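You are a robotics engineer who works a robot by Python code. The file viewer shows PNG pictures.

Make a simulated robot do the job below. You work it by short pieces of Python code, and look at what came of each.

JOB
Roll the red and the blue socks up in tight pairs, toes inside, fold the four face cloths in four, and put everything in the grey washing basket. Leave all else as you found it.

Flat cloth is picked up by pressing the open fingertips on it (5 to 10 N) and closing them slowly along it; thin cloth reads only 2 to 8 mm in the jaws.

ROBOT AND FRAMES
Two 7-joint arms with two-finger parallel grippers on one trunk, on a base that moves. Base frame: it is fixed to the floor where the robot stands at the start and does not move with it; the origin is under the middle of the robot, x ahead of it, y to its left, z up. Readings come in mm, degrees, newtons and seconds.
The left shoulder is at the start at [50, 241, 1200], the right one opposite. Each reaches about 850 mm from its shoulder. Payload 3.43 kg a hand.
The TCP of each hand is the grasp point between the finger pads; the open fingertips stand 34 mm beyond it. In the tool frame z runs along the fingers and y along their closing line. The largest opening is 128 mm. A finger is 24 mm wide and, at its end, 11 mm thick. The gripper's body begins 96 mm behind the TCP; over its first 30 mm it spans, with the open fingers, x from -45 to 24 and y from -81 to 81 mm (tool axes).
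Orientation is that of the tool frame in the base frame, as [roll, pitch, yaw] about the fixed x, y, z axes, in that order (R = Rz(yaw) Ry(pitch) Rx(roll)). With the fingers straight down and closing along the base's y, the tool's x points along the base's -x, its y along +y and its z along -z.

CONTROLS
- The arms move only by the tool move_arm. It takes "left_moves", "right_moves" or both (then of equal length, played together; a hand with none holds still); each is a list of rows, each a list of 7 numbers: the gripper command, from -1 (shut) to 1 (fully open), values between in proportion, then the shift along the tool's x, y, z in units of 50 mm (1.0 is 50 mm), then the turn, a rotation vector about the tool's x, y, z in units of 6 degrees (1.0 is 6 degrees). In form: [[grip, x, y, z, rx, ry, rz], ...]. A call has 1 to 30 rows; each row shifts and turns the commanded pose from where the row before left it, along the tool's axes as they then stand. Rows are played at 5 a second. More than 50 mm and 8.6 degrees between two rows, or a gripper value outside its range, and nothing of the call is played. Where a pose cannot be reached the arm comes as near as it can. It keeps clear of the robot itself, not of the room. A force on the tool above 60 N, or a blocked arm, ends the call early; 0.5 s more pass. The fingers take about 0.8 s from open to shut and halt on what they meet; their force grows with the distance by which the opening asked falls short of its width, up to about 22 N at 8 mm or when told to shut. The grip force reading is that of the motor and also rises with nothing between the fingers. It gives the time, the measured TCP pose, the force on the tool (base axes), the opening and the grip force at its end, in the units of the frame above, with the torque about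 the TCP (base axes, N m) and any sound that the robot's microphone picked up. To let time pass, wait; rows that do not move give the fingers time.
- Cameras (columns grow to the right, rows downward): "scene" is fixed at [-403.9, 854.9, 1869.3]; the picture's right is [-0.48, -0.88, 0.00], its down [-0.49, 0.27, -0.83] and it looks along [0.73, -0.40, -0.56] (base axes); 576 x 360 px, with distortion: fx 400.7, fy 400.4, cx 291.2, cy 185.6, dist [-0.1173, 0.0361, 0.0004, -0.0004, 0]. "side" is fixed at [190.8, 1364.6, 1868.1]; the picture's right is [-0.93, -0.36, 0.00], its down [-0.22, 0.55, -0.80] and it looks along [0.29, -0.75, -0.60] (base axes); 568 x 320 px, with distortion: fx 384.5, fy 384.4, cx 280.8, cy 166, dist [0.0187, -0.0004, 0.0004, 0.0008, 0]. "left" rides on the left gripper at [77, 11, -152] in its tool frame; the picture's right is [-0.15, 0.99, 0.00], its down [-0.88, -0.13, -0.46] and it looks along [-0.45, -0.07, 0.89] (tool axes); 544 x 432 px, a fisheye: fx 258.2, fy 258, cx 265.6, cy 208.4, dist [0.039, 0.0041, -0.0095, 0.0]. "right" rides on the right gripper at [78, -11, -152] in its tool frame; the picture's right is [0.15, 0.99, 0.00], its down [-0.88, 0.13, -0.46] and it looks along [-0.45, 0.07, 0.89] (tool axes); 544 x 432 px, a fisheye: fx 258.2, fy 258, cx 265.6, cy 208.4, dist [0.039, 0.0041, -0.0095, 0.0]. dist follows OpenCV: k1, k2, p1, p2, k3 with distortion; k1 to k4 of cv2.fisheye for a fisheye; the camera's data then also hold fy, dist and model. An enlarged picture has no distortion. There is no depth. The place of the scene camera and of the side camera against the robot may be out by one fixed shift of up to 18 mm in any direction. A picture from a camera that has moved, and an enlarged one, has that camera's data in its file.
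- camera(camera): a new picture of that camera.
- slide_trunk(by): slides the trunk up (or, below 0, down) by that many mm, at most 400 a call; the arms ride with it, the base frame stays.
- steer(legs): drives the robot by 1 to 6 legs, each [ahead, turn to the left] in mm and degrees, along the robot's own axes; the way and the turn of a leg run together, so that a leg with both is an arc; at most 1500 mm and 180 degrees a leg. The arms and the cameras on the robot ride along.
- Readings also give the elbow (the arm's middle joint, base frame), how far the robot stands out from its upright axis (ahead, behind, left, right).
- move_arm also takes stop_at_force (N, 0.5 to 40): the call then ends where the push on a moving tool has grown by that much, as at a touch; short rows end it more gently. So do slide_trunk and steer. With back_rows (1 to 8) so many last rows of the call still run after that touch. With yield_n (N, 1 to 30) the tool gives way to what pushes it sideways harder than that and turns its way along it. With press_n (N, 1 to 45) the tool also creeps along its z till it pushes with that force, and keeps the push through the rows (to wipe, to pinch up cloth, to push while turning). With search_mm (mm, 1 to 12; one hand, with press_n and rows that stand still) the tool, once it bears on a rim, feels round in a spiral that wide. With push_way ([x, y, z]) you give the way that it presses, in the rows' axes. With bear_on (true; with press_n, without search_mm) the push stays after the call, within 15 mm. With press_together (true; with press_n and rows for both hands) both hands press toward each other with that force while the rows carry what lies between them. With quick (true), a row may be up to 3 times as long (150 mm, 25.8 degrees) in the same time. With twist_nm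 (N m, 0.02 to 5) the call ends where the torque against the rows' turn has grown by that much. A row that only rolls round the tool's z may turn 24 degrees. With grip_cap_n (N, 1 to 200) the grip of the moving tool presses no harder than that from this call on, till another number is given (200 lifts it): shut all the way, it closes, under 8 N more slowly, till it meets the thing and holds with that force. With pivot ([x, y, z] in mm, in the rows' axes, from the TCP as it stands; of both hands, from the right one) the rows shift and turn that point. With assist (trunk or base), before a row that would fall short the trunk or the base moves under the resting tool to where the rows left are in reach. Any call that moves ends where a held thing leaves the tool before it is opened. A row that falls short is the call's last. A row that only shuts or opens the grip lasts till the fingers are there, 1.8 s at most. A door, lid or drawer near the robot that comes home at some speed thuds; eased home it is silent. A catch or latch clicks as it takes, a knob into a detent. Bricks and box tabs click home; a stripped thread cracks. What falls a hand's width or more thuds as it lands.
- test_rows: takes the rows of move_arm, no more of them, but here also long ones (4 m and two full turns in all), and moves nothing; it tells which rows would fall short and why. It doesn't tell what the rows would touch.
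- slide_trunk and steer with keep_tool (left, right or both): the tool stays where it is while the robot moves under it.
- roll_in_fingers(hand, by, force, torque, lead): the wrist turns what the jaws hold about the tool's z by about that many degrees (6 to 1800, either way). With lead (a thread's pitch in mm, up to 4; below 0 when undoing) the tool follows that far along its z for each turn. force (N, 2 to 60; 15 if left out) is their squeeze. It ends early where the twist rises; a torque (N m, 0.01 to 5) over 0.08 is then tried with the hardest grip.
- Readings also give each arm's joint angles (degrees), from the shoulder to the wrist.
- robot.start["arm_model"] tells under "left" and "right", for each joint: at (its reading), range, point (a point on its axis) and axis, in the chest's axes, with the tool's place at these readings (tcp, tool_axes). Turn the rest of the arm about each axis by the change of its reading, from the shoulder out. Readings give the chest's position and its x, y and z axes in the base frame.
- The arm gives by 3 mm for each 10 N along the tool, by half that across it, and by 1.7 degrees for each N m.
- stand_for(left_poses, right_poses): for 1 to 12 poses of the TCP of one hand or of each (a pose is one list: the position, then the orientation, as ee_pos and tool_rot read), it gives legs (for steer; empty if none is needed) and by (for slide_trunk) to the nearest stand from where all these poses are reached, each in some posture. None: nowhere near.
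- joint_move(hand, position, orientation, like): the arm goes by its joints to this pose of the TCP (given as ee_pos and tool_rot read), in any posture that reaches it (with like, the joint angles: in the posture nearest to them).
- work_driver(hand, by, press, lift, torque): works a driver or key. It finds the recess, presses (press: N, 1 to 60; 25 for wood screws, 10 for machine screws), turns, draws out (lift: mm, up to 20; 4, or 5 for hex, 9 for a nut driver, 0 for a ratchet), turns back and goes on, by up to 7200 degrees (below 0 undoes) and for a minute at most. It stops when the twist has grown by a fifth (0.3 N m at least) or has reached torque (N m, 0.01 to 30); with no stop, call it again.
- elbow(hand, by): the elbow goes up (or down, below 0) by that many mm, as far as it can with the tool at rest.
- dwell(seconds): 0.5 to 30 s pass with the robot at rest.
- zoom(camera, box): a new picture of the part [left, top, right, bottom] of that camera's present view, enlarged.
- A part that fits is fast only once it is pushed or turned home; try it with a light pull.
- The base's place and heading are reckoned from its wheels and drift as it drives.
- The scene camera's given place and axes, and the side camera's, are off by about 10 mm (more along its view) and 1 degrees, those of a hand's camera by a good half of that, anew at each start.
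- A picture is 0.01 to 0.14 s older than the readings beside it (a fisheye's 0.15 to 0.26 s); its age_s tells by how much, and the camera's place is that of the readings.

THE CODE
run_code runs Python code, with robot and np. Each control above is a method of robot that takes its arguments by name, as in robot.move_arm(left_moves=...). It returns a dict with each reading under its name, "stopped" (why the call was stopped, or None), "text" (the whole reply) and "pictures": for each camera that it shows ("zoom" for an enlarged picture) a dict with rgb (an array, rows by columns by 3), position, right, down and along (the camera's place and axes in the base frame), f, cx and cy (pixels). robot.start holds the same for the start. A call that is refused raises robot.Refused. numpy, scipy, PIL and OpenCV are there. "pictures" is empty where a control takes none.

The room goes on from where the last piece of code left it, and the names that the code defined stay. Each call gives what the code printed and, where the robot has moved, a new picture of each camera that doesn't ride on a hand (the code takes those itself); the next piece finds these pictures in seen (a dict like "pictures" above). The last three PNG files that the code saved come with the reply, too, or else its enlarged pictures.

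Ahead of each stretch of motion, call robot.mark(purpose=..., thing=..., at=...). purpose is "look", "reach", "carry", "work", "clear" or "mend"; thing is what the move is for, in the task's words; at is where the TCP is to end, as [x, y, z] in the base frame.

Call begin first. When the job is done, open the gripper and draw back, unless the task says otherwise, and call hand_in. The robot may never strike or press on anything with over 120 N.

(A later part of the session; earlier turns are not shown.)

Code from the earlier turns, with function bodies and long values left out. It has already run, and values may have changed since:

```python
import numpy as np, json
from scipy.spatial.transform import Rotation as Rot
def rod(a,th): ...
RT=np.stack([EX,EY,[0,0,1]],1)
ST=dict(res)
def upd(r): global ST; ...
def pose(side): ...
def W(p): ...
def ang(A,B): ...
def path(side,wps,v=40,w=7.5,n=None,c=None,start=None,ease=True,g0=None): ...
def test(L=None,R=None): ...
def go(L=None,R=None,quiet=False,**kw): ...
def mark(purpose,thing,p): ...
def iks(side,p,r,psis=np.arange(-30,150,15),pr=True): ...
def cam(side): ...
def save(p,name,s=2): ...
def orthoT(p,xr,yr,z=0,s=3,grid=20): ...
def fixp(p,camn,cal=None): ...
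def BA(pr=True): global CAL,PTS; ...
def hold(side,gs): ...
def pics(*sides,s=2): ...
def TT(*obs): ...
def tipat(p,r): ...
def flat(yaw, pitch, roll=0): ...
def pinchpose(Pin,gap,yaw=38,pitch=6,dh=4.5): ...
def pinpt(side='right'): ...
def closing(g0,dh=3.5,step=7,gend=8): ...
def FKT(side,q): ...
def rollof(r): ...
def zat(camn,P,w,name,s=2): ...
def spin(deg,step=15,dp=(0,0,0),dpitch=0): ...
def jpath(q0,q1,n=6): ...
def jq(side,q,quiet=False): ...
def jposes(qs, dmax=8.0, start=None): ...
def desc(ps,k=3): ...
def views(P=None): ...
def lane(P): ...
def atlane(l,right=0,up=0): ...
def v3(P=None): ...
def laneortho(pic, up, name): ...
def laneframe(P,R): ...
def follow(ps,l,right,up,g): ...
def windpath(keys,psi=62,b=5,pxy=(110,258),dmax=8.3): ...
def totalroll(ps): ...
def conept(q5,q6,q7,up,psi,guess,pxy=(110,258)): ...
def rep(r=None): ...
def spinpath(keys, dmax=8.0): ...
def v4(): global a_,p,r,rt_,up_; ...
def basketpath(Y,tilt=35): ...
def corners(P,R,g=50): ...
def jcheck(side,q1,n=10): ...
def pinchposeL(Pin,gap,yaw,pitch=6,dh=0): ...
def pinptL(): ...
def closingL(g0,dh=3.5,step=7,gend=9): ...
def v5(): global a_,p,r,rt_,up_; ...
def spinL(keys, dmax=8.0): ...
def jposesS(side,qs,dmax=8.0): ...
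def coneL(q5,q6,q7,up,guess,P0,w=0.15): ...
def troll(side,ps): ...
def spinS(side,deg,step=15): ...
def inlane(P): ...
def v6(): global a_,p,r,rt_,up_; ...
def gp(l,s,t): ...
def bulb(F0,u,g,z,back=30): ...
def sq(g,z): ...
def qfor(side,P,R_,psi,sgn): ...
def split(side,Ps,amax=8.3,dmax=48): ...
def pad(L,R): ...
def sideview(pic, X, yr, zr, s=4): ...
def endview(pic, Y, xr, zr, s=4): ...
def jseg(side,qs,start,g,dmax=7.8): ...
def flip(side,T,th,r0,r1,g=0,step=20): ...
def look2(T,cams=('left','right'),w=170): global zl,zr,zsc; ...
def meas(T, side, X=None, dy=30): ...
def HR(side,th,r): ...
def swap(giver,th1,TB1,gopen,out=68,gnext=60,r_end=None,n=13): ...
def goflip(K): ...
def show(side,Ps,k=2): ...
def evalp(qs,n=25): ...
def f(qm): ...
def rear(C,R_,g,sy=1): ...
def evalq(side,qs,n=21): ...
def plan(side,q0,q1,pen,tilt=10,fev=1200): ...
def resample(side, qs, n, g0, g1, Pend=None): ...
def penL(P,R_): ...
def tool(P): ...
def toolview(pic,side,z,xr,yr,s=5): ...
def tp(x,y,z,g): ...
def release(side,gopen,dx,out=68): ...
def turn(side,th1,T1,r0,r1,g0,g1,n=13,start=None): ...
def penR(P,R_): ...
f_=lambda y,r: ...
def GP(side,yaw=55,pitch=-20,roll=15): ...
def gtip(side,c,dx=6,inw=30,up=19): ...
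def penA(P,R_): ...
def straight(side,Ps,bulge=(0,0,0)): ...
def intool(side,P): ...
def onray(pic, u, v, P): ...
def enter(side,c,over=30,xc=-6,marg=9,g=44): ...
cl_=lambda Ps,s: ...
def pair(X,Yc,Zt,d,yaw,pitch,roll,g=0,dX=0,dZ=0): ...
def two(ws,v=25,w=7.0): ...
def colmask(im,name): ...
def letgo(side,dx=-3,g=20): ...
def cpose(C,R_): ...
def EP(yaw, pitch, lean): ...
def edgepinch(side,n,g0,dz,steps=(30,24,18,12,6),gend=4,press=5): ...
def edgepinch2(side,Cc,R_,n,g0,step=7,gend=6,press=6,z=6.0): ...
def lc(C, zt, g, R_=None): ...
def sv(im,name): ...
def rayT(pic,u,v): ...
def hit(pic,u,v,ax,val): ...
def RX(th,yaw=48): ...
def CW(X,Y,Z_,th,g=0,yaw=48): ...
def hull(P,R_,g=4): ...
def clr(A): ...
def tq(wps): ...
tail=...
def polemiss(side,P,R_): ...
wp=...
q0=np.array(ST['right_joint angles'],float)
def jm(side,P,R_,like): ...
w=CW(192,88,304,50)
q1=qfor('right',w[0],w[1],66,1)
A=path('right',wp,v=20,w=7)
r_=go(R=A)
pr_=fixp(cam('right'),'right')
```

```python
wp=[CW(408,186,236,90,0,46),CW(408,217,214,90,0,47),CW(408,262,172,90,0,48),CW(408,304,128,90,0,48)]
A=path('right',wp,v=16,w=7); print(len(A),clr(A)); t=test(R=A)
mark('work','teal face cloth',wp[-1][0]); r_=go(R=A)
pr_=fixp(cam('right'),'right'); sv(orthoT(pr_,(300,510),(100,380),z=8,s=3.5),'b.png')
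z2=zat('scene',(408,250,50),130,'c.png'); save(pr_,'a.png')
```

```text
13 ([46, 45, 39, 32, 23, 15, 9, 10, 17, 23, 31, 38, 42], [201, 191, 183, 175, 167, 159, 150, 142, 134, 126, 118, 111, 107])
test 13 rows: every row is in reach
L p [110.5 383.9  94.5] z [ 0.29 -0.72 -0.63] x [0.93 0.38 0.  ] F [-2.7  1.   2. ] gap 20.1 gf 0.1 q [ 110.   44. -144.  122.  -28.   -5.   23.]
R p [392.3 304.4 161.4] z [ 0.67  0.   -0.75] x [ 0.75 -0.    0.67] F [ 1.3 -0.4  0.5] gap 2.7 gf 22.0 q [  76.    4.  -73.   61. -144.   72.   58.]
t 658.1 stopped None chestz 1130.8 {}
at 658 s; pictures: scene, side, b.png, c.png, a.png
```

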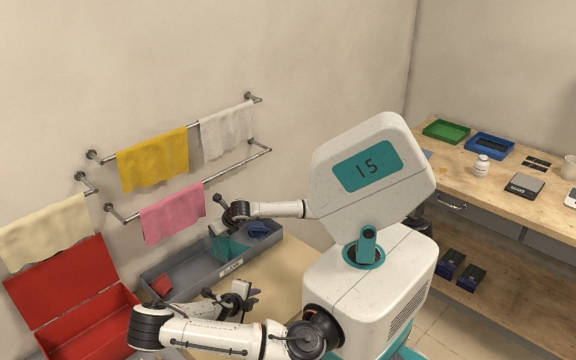

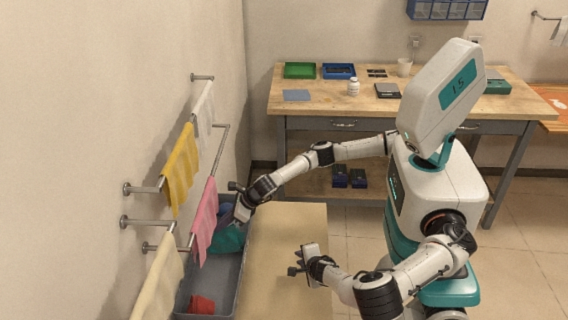

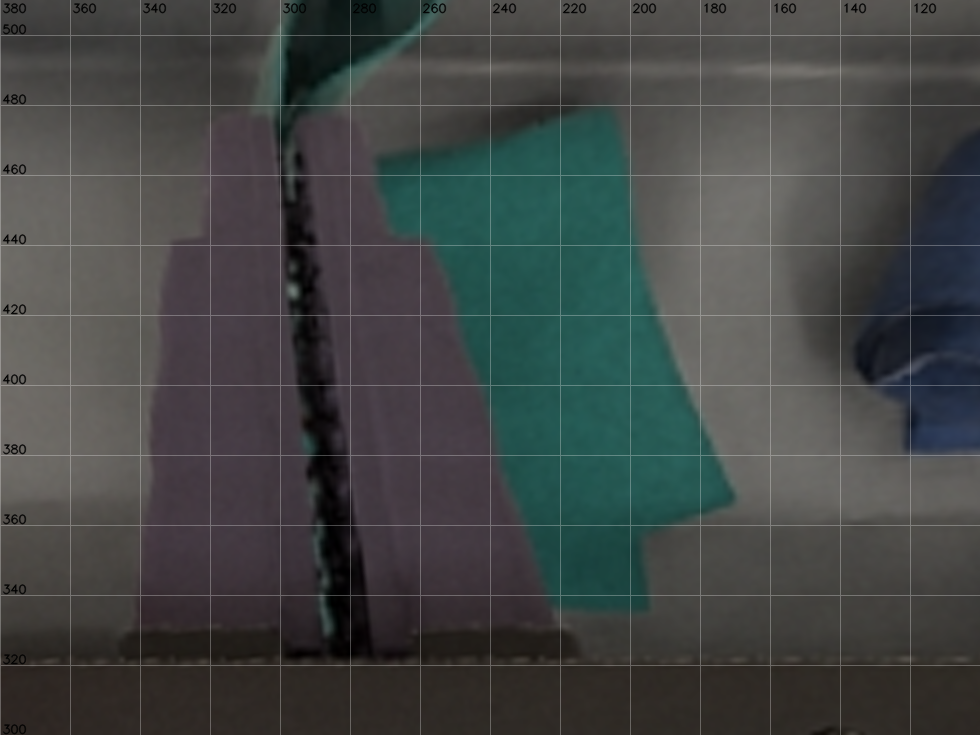

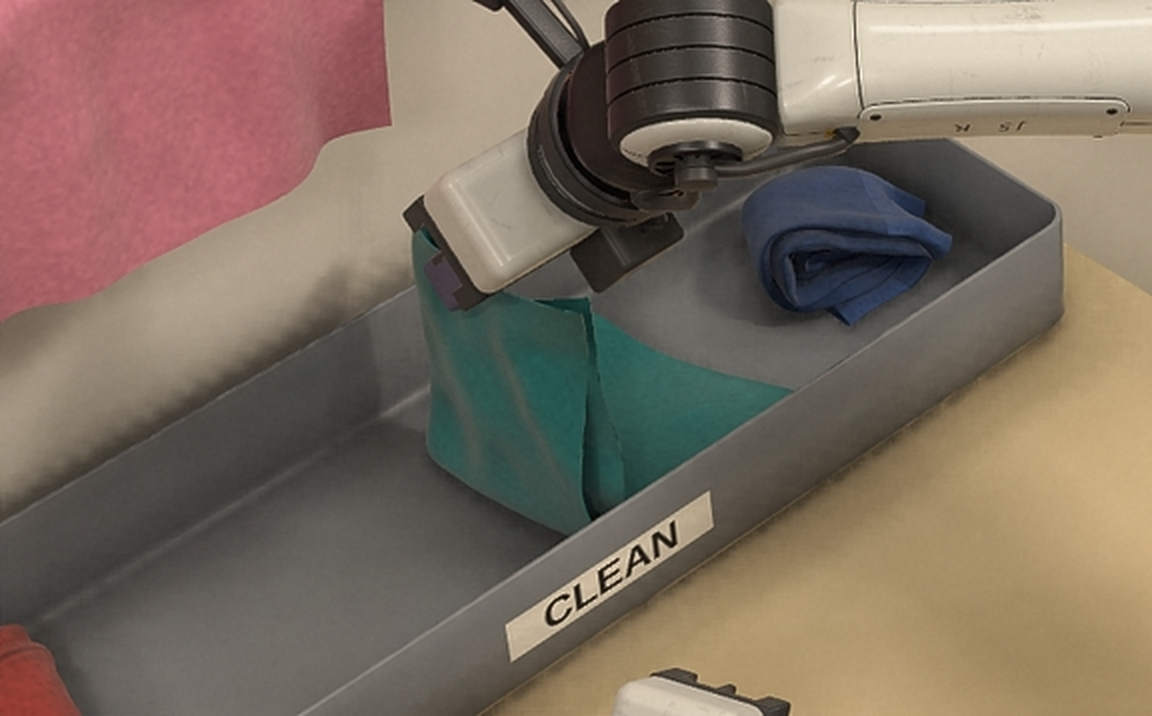

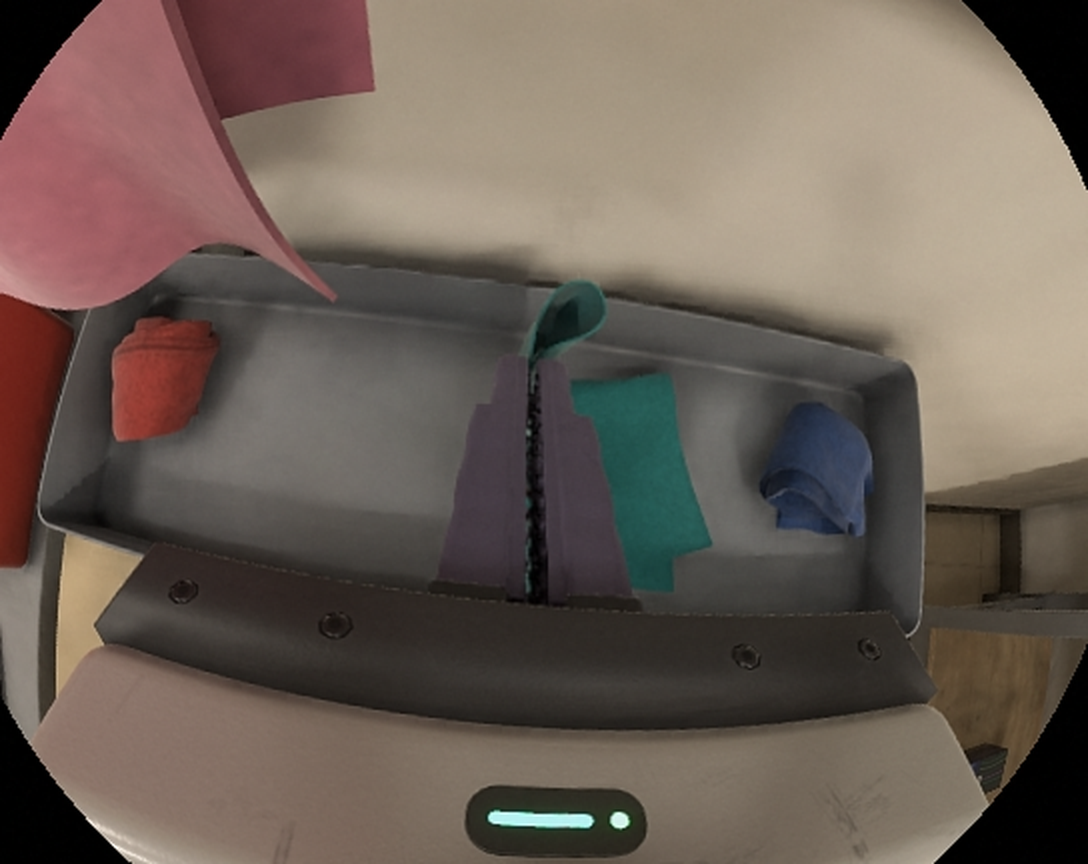

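```python
wp=[CW(404,330,150,88,0,42),CW(402,375,150,84,0,42),CW(402,418,124,80,0,44)]
A=path('right',wp,v=16,w=7); print(len(A),clr(A)); t=test(R=A)
for P_,R_,g in A[::2]:
    c=hull(P_,R_); m=(c[:,2]>250)&(c[:,1]>335); print(c[m,0].max().round() if m.any() else None,end=' ')
```

```text
9 ([43, 45, 48, 48, 49, 48, 52, 58, 61], [109, 117, 118, 117, 116, 115, 109, 101, 97])
test 9 rows: every row is in reach
371.0 353.0 351.0 355.0 358.0
at 658 s; pictures: scene, side
```

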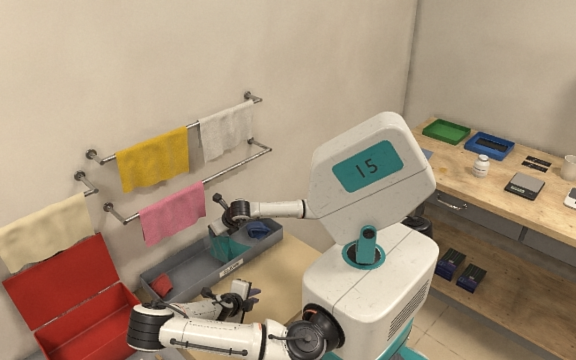

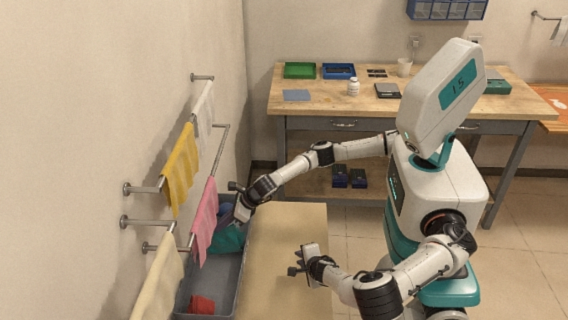

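```python
mark('work','teal face cloth',wp[-1][0]); r_=go(R=A)
pr_=fixp(cam('right'),'right'); sv(orthoT(pr_,(300,510),(180,460),z=8,s=3.5),'b.png')
z2=zat('scene',(408,350,50),130,'c.png'); save(pr_,'a.png')
```

```text
L p [110.5 383.9  94.5] z [ 0.29 -0.72 -0.63] x [0.93 0.38 0.  ] F [-2.4  0.7  1.7] gap 20.1 gf 0.1 q [ 110.   44. -144.  122.  -28.   -5.   23.]
R p [385.8 412.8 155.5] z [ 0.72  0.12 -0.68] x [ 0.69 -0.12  0.71] F [2.6 1.2 0.6] gap 2.7 gf 22.4 q [  78.   -8.  -81.   50. -144.   62.   72.]
t 660.7 stopped None chestz 1131.2 {}
at 661 s; pictures: scene, side, b.png, c.png, a.png
```

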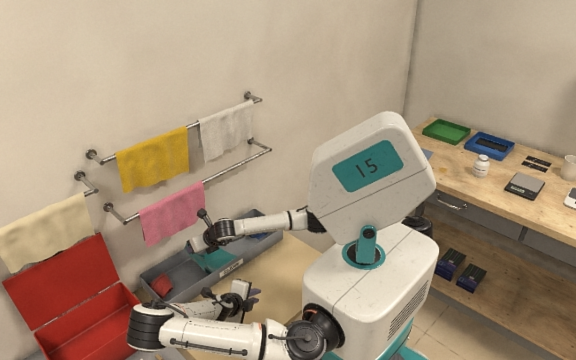

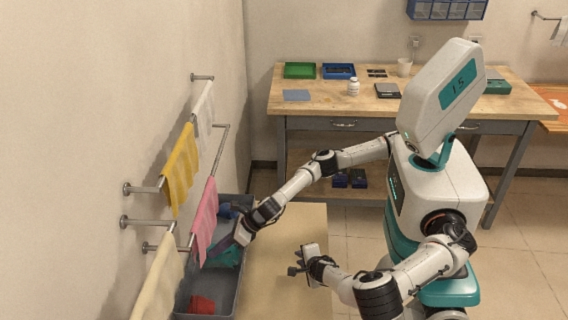

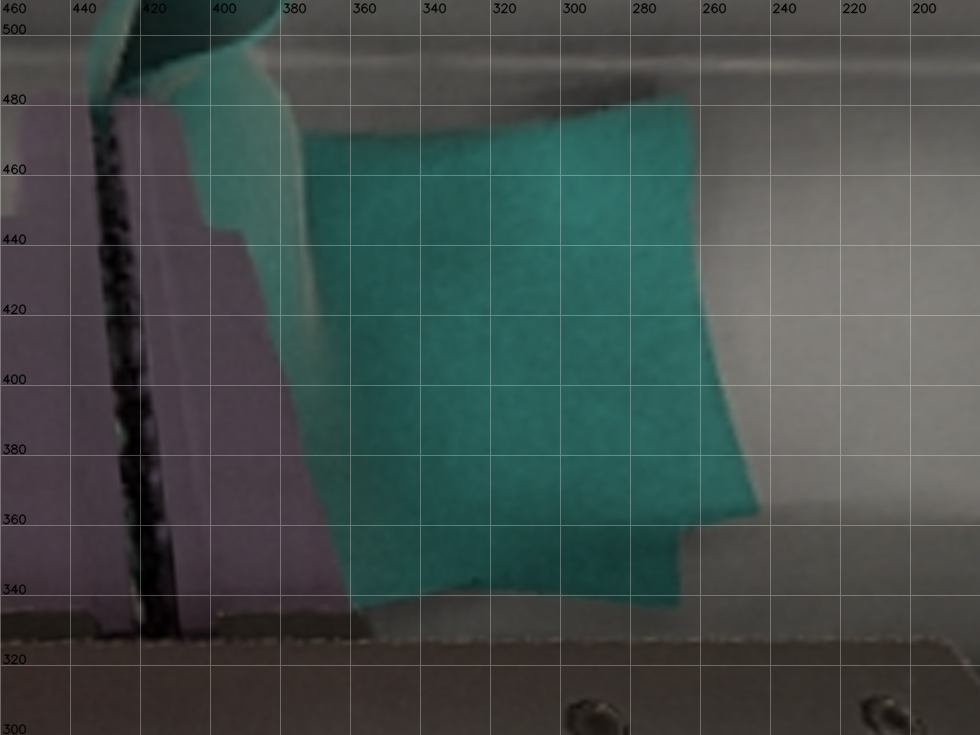

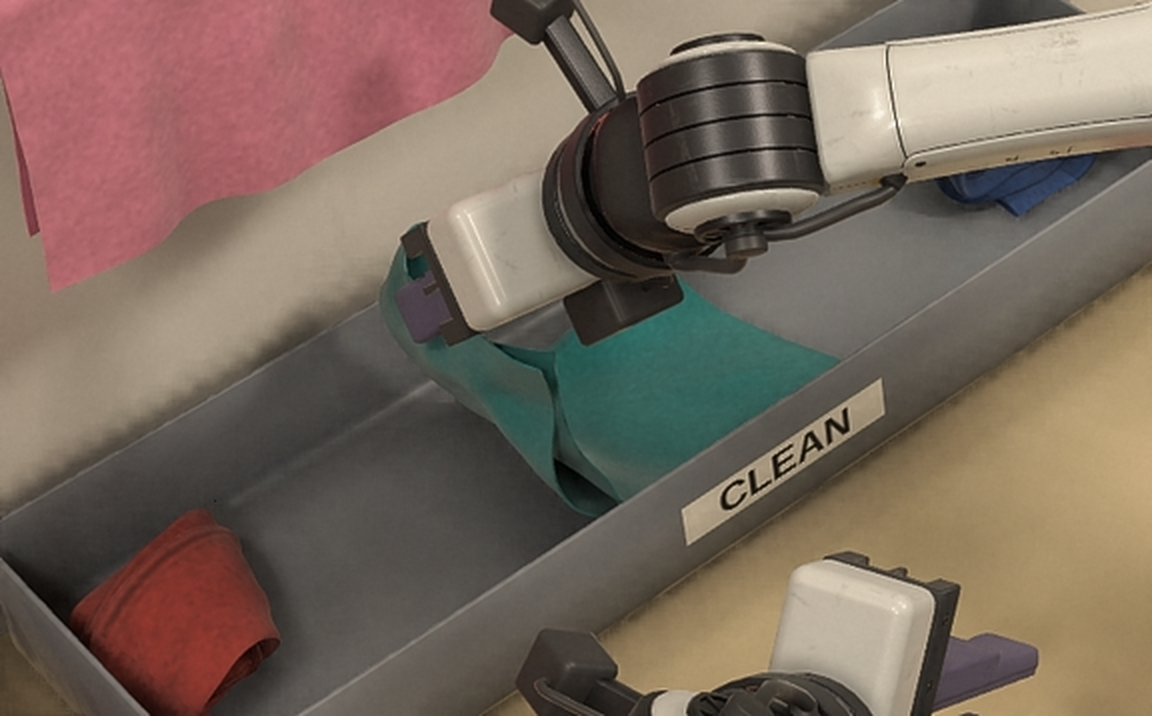

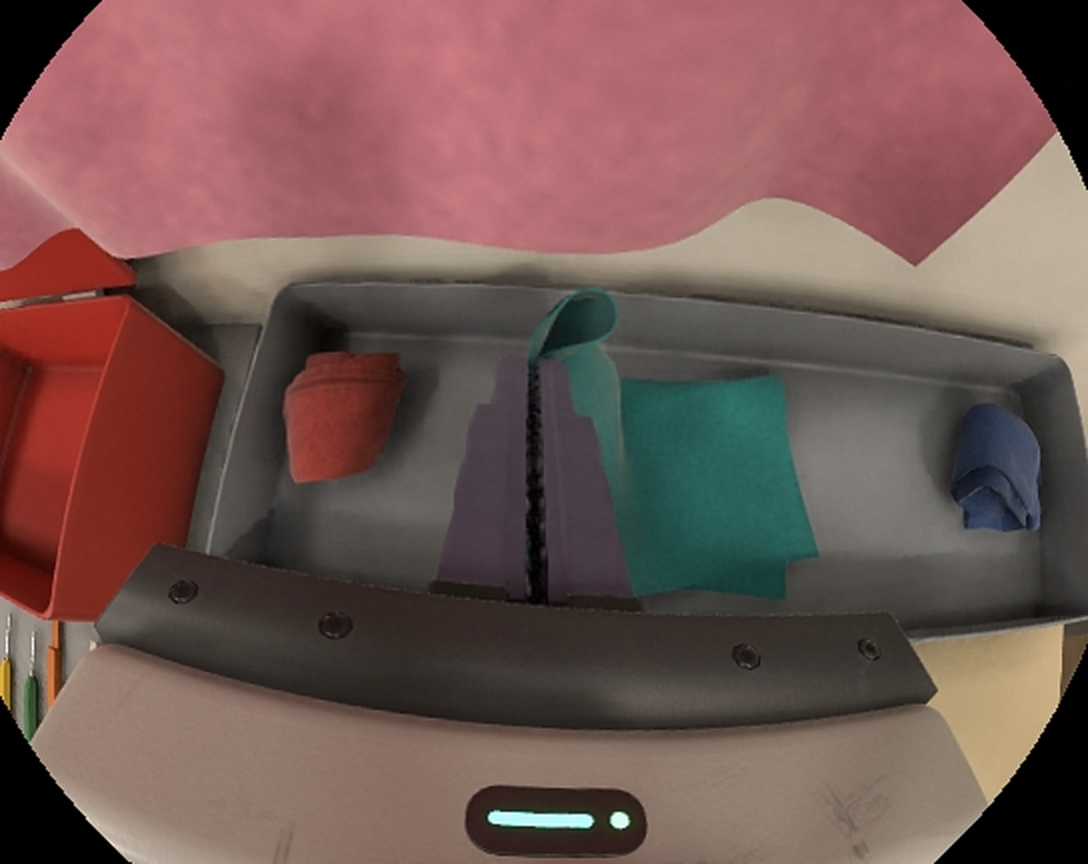

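```python
wp=[CW(400,345,195,86,0,43),CW(400,272,250,90,0,45),CW(400,190,260,90,0,46)]
A=path('right',wp,v=22,w=7); print(len(A),clr(A)[0]); t=test(R=A)
if 'every row' in t:
    mark('mend','teal face cloth',wp[-1][0]); r_=go(R=A)
    z2=zat('scene',(400,190,70),100,'c.png'); z3=zat('side',(400,190,70),100,'a.png'); pl_=fixp(cam('left'),'left'); save(pl_,'b.png')
```

```text
14 [56, 46, 38, 33, 33, 35, 43, 53, 56, 54, 53, 52, 51, 51]
test 14 rows: every row is in reach
L p [110.4 383.9  94.4] z [ 0.29 -0.72 -0.63] x [0.93 0.38 0.  ] F [-2.7  0.8  1.9] gap 20.1 gf 0.1 q [ 110.   44. -144.  122.  -28.   -5.   23.]
R p [385.6 188.9 293.3] z [ 0.69  0.   -0.72] x [0.72 0.   0.69] F [ 1.   0.4 -0.1] gap 2.7 gf 22.4 q [  90.   24.  -73.   77. -128.   79.   51.]
t 663.9 stopped None chestz 1131.2 {}
at 665 s; pictures: scene, side, c.png, a.png, b.png
```

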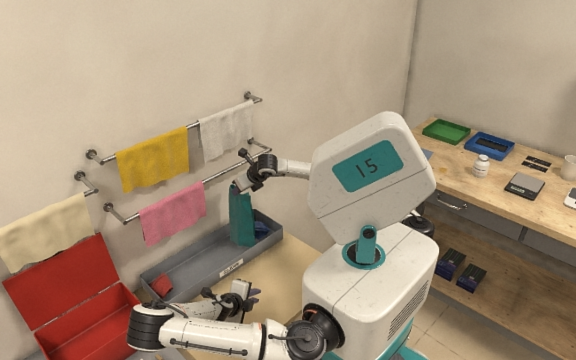

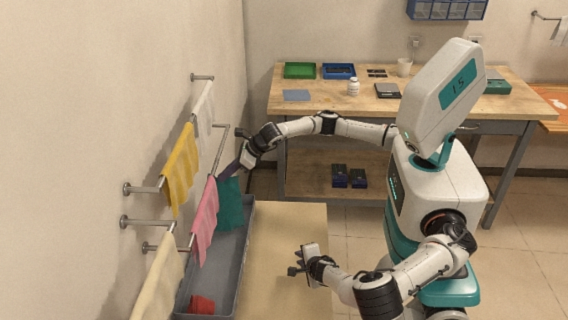

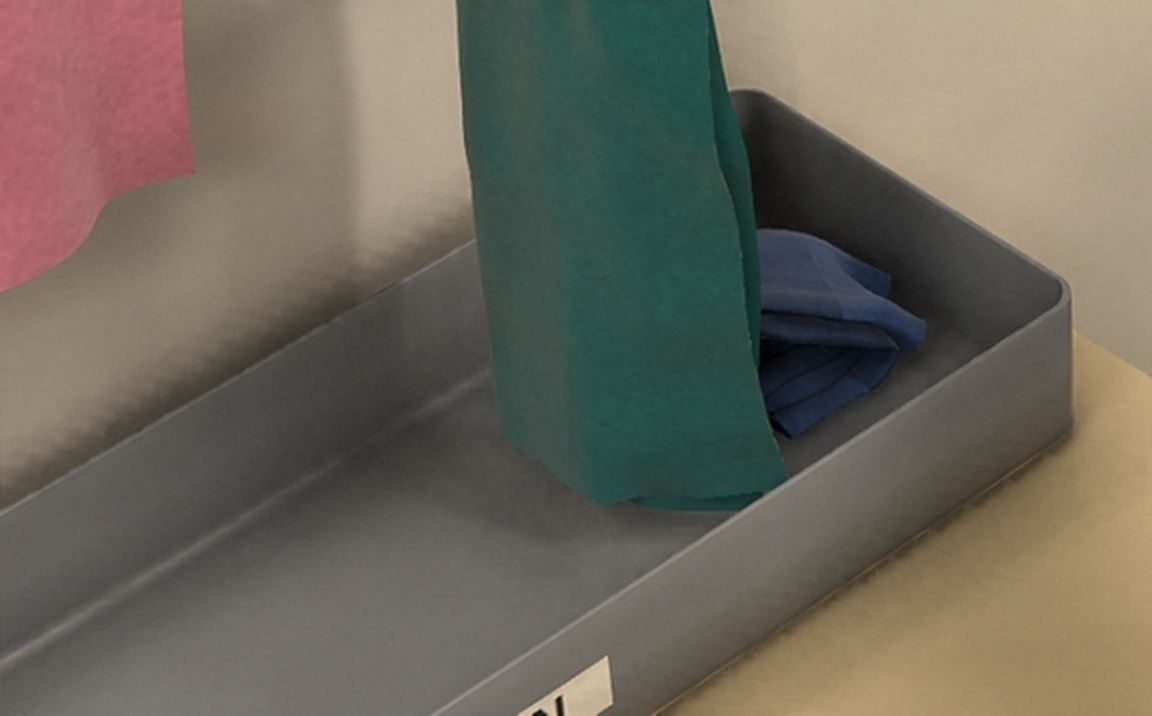

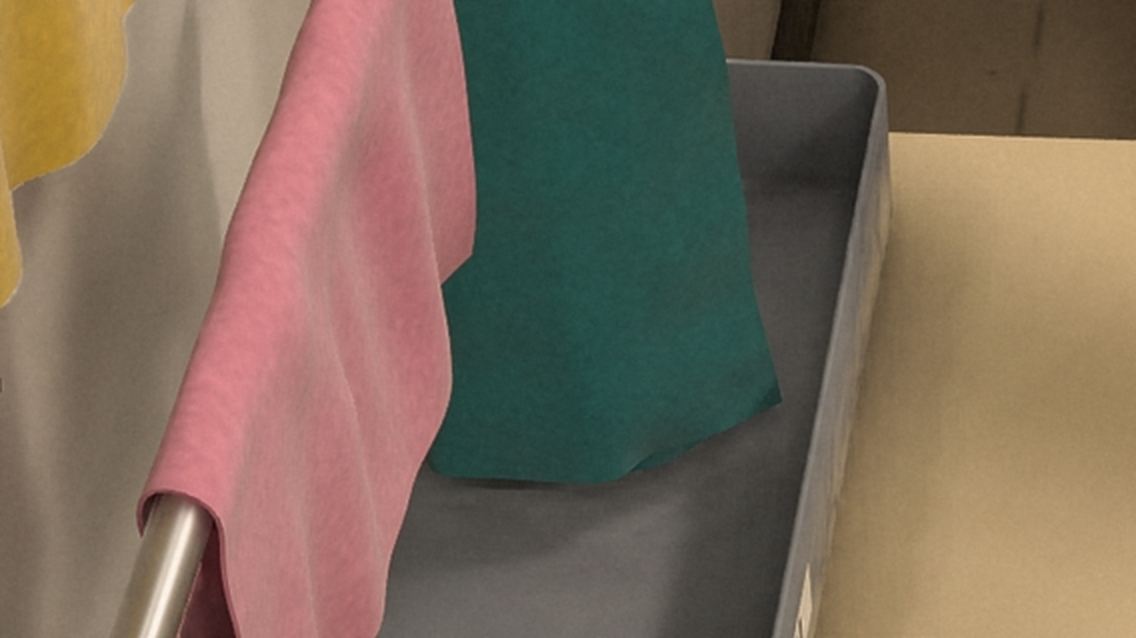

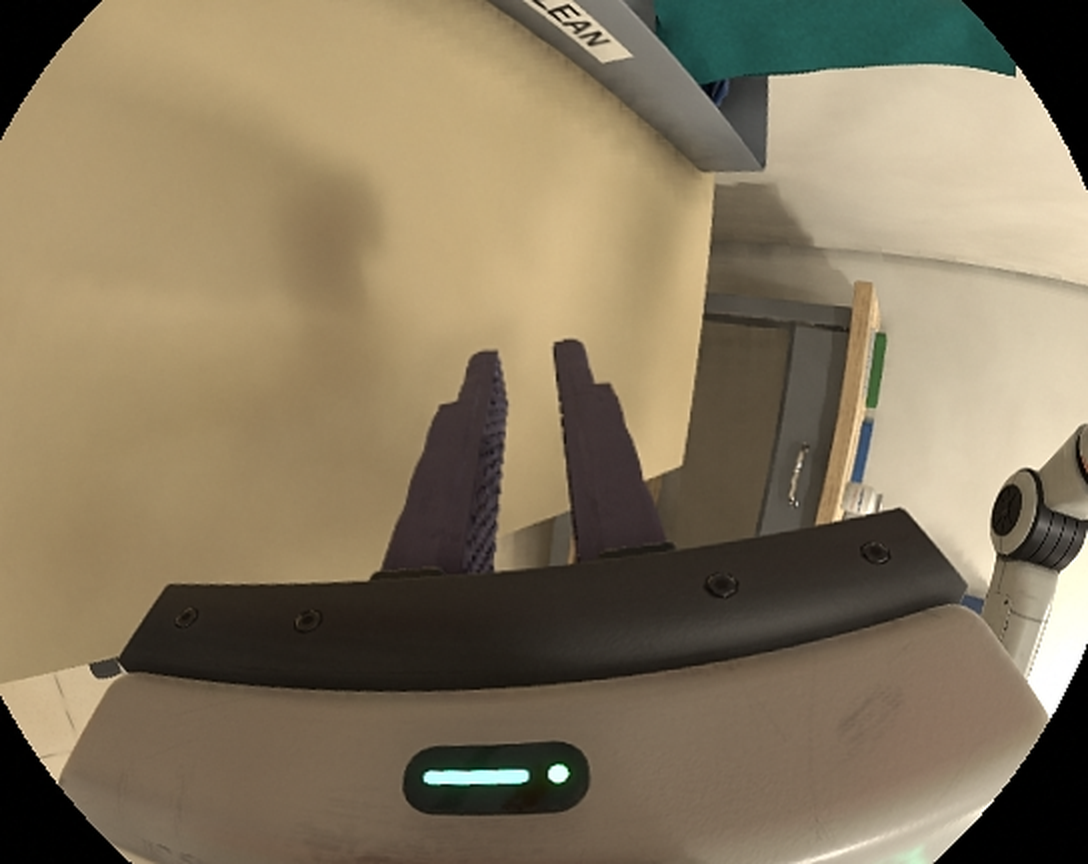

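```python
wp=[CW(400,207,243,90,0,46),CW(400,248,231,90,0,46),CW(399,300,214,89,0,45),CW(398,345,190,86,0,44)]
A=path('right',wp,v=16,w=7); print(len(A),clr(A)[0]); t=test(R=A)
if 'every row' in t:
    mark('work','teal face cloth',wp[-1][0]); r_=go(R=A)
    pr_=fixp(cam('right'),'right'); sv(orthoT(pr_,(300,510),(180,460),z=8,s=3.5),'b.png')
    z2=zat('scene',(400,300,70),120,'c.png'); z3=zat('side',(400,300,70),120,'a.png')
```

```text
12 [51, 55, 53, 50, 47, 44, 41, 38, 35, 32, 31, 32]
test 12 rows: every row is in reach
L p [110.4 383.9  94.4] z [ 0.29 -0.72 -0.63] x [0.93 0.38 0.  ] F [-2.7  0.7  1.9] gap 20.1 gf 0.1 q [ 110.   44. -144.  122.  -28.   -5.   23.]
R p [382.4 343.7 221.7] z [ 0.72  0.04 -0.69] x [ 0.69 -0.05  0.72] F [ 2.7 -0.3 -0.3] gap 2.7 gf 22.2 q [  84.    3.  -78.   65. -140.   73.   66.]
t 669.1 stopped None chestz 1131.2 {}
at 670 s; pictures: scene, side, b.png, c.png, a.png
```

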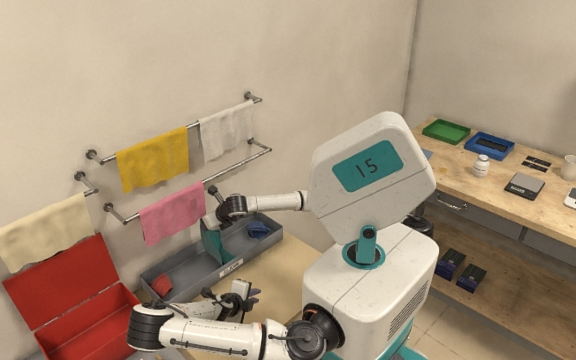

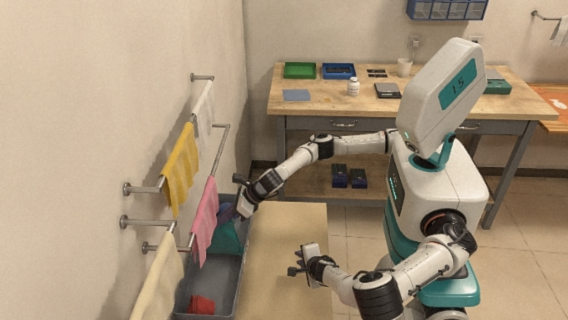

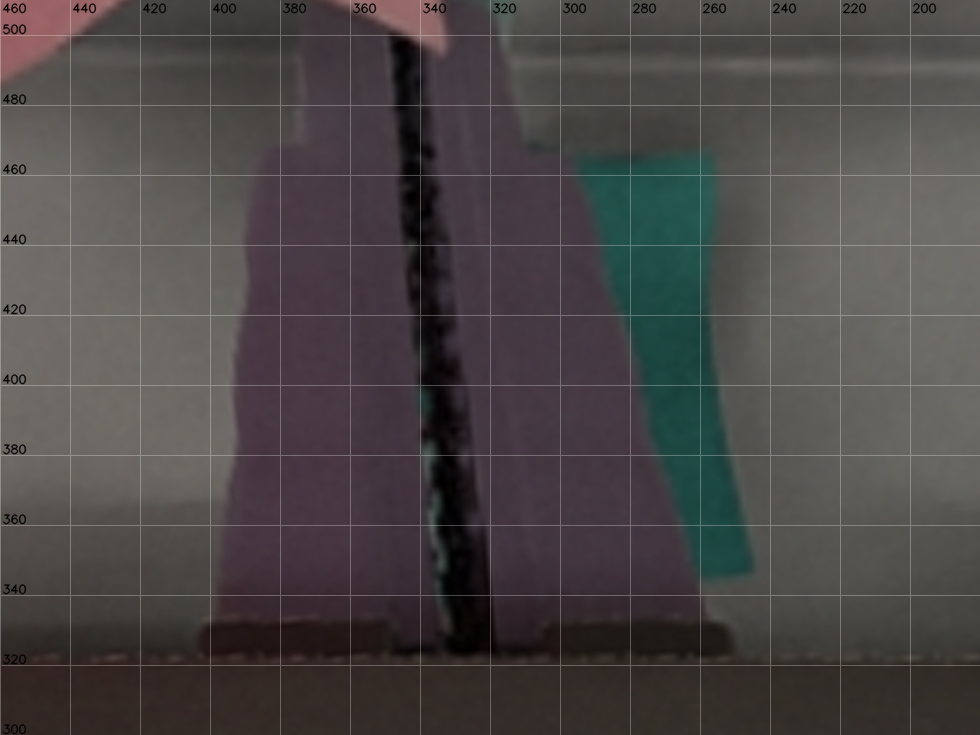

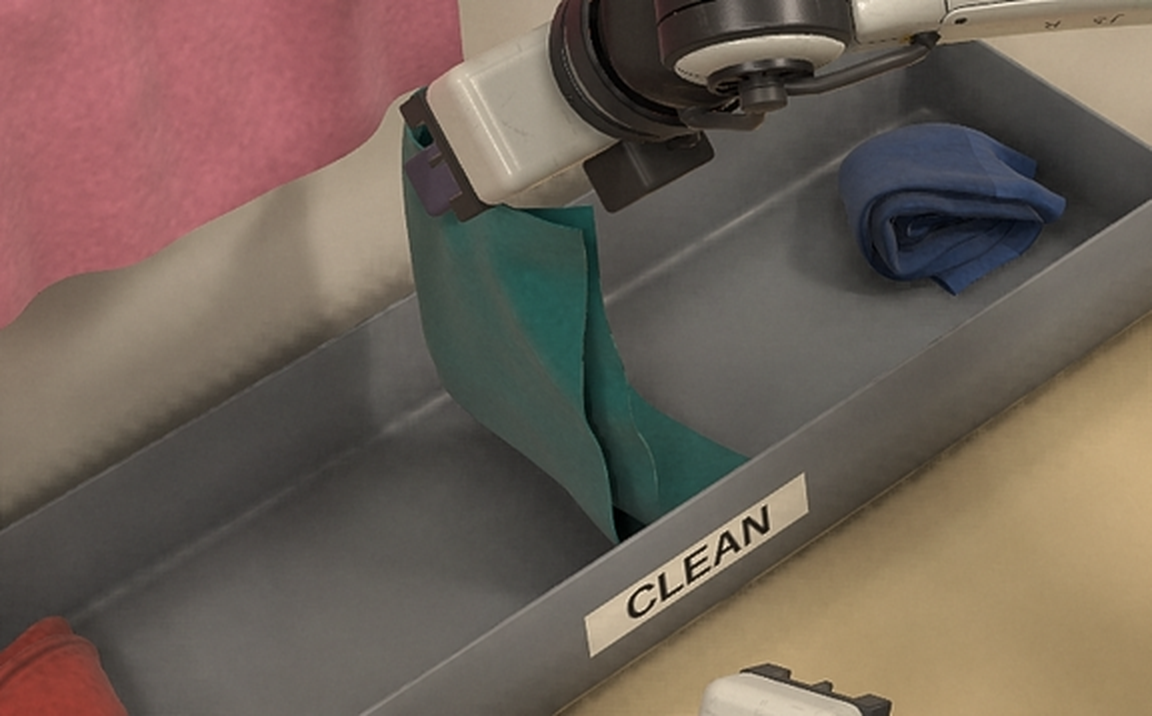

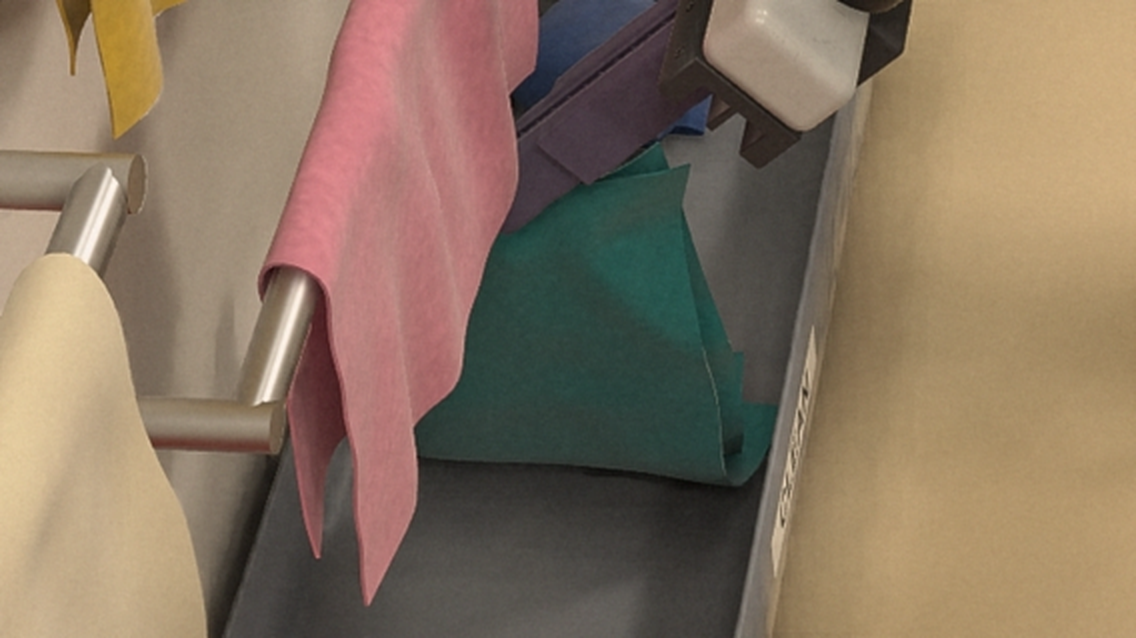

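```python
def CY(X,Y,Z_,th,pitch,yw=0,g=0):
    R_=rod([0,0,1],np.radians(yw))@RX(th,pitch); return (cpose([X,Y,Z_],R_),R_,g)
for yw,th,pt,Ye in [(10,78,38,488),(14,76,36,490),(18,76,34,492)]:
    wp=[CY(399,402,135,82,43,yw*.3),CY(400,452,84,79,(43+pt)/2-2,yw*.7),CY(400,Ye,54,th,pt,yw)]
    A=path('right',wp,v=18,w=7); print(len(A),clr(A)); t=test(R=A)
    c=hull(*wp[-1][:2]); print('min Z over near rim',c[(c[:,0]>300)&(c[:,0]<335),2].min().round(),'body minZ',c[c[:,0]<=300,2].min().round())
    so=iks('right',wp[-1][0],wp[-1][1],[75,90],pr=False); print([s[1].round() for s in so if s[1][5]>0])
```

```text
12 ([32, 35, 42, 50, 60, 73, 86, 99, 111, 121, 130, 134], [140, 130, 121, 111, 102, 93, 82, 71, 61, 52, 43, 39])
test 12 rows: right hand would fall short: row 12 (row 12: the arm would meet the robot's body; short by 3.0 mm and 0.0 degrees; the last pose is in reach with the trunk moved by -50.0 mm; with assist the robot looks for a place from which the rows are in reach)
min Z over near rim 107.0 body minZ 103.0
[array([  68.,  -18.,  -78.,   35., -158.,   43.,   68.]), array([  72.,  -18.,  -91.,   35., -148.,   41.,   75.])]
12 ([32, 35, 42, 50, 61, 74, 87, 101, 114, 125, 134, 139], [140, 130, 121, 111, 102, 92, 82, 71, 61, 51, 40, 33])
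test 12 rows: every row is in reach
min Z over near rim 100.0 body minZ 97.0
[array([  66.,  -14.,  -78.,   40., -158.,   39.,   68.]), array([  72.,  -14.,  -91.,   40., -150.,   37.,   76.])]
12 ([32, 35, 42, 51, 61, 75, 90, 104, 118, 129, 139, 144], [140, 130, 121, 111, 102, 92, 81, 71, 60, 51, 36, 29])
test 12 rows: every row is in reach
min Z over near rim 96.0 body minZ 93.0
[array([  66.,  -12.,  -78.,   42., -158.,   36.,   66.]), array([  71.,  -11.,  -91.,   42., -151.,   33.,   75.])]
at 670 s; pictures: scene, side
```

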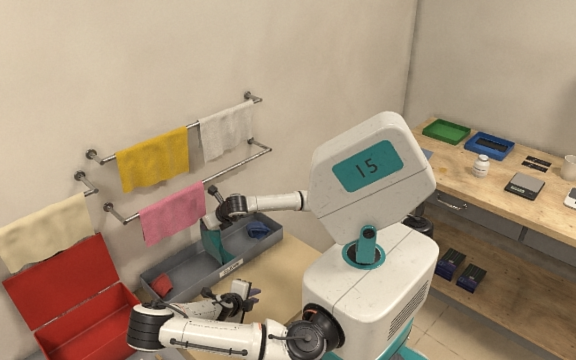

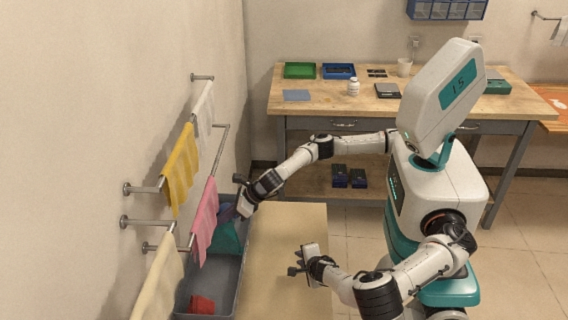

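```python
yw,th,pt,Ye=14,76,36,488
wp=[CY(399,402,135,82,43,yw*.3),CY(400,452,84,79,(43+pt)/2-2,yw*.7),CY(400,Ye,54,th,pt,yw)]
A=path('right',wp,v=18,w=7)
mark('work','teal face cloth',wp[-1][0]); r_=go(R=A)
pr_=fixp(cam('right'),'right'); sv(orthoT(pr_,(300,510),(220,540),z=8,s=3.3),'b.png')
save(pr_,'c.png'); z3=zat('side',(400,370,30),120,'a.png')
```

```text
L p [110.4 383.9  94.4] z [ 0.29 -0.72 -0.63] x [0.93 0.38 0.  ] F [-2.9  0.9  2. ] gap 20.1 gf 0.1 q [ 110.   44. -144.  122.  -28.   -5.   23.]
R p [381.4 477.   83.7] z [ 0.75  0.33 -0.57] x [ 0.62 -0.05  0.79] F [ 3.2 -0.4 -2.7] gap 2.7 gf 21.9 q [  71.  -13.  -89.   41. -152.   38.   75.]
t 672.5 stopped None chestz 1130.8 {}
at 673 s; pictures: scene, side, b.png, c.png, a.png
```

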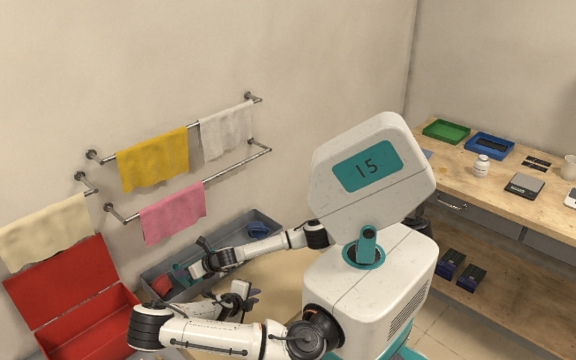

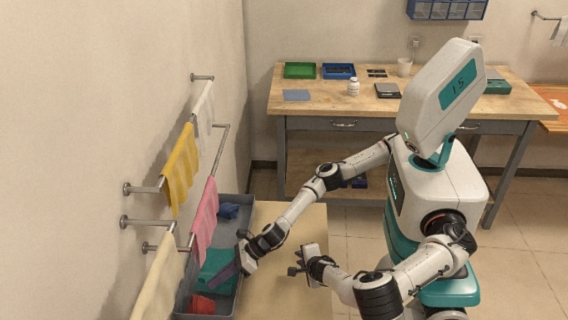

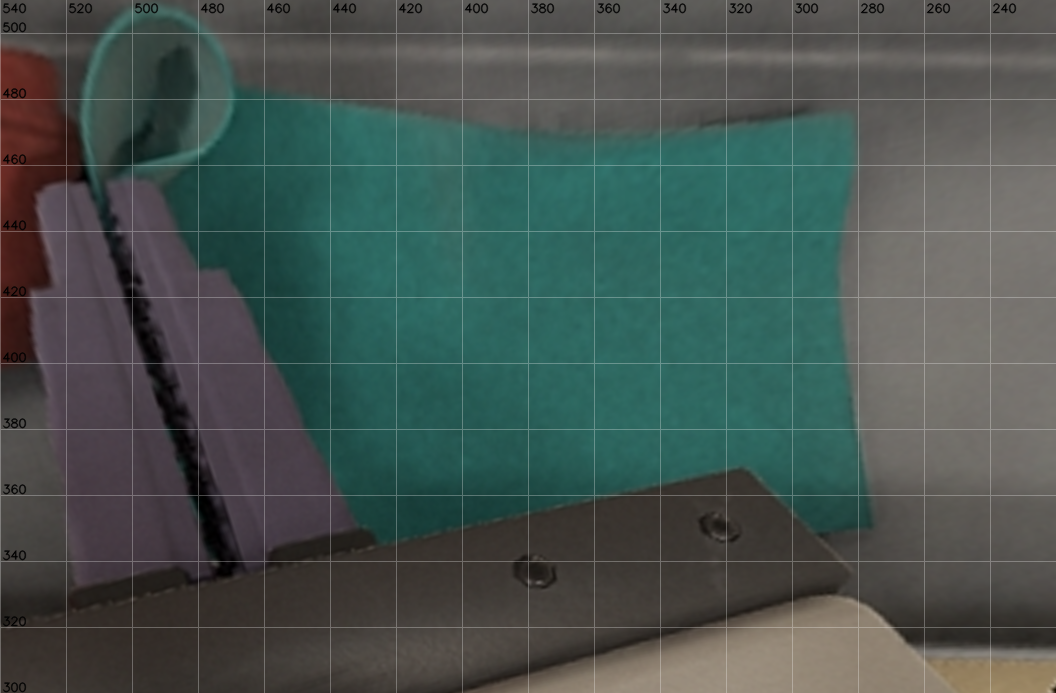

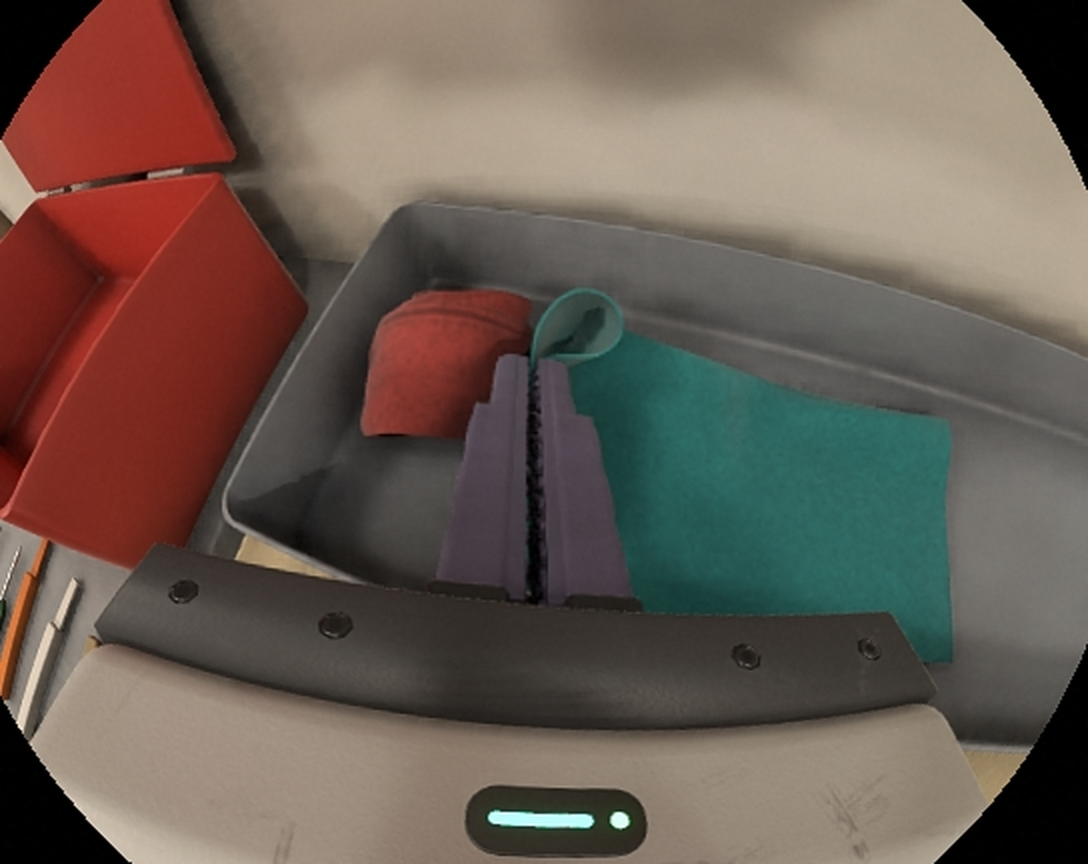

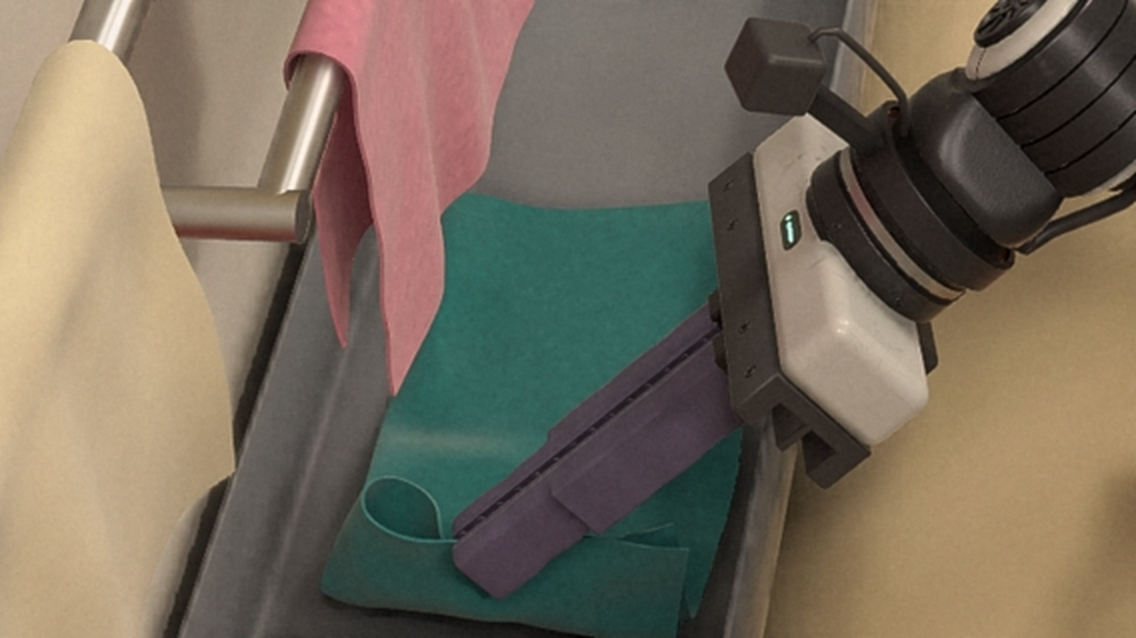

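```python
wp=[CY(402,440,88,79,41,8),CY(404,385,100,83,45,2),CY(405,330,82,86,48,0),CY(406,308,60,86,48,0)]
A=path('right',wp,v=18,w=7); print(len(A),clr(A)); t=test(R=A)
if 'every row' in t:
    mark('work','teal face cloth',wp[-1][0]); r_=go(R=A)
    pr_=fixp(cam('right'),'right'); sv(orthoT(pr_,(300,510),(200,480),z=10,s=3.5),'b.png')
    z2=zat('scene',(400,330,30),100,'c.png'); z3=zat('side',(400,340,30),100,'a.png')
```

```text
12 ([131, 117, 104, 94, 85, 77, 73, 72, 74, 79, 90, 96], [43, 56, 65, 71, 77, 81, 82, 80, 76, 72, 64, 59])
test 12 rows: every row is in reach
L p [110.6 384.   94.4] z [ 0.29 -0.72 -0.63] x [0.93 0.38 0.  ] F [-2.8  1.1  1.9] gap 20.1 gf 0.0 q [ 110.   44. -144.  122.  -28.   -5.   23.]
R p [393.4 305.   92.2] z [ 0.67  0.06 -0.74] x [ 0.75 -0.04  0.67] F [2.8 1.3 0.2] gap 2.7 gf 21.9 q [  76.    6.  -86.   59. -139.   59.   66.]
t 675.5 stopped None chestz 1130.8 {}
at 676 s; pictures: scene, side, b.png, c.png, a.png
```

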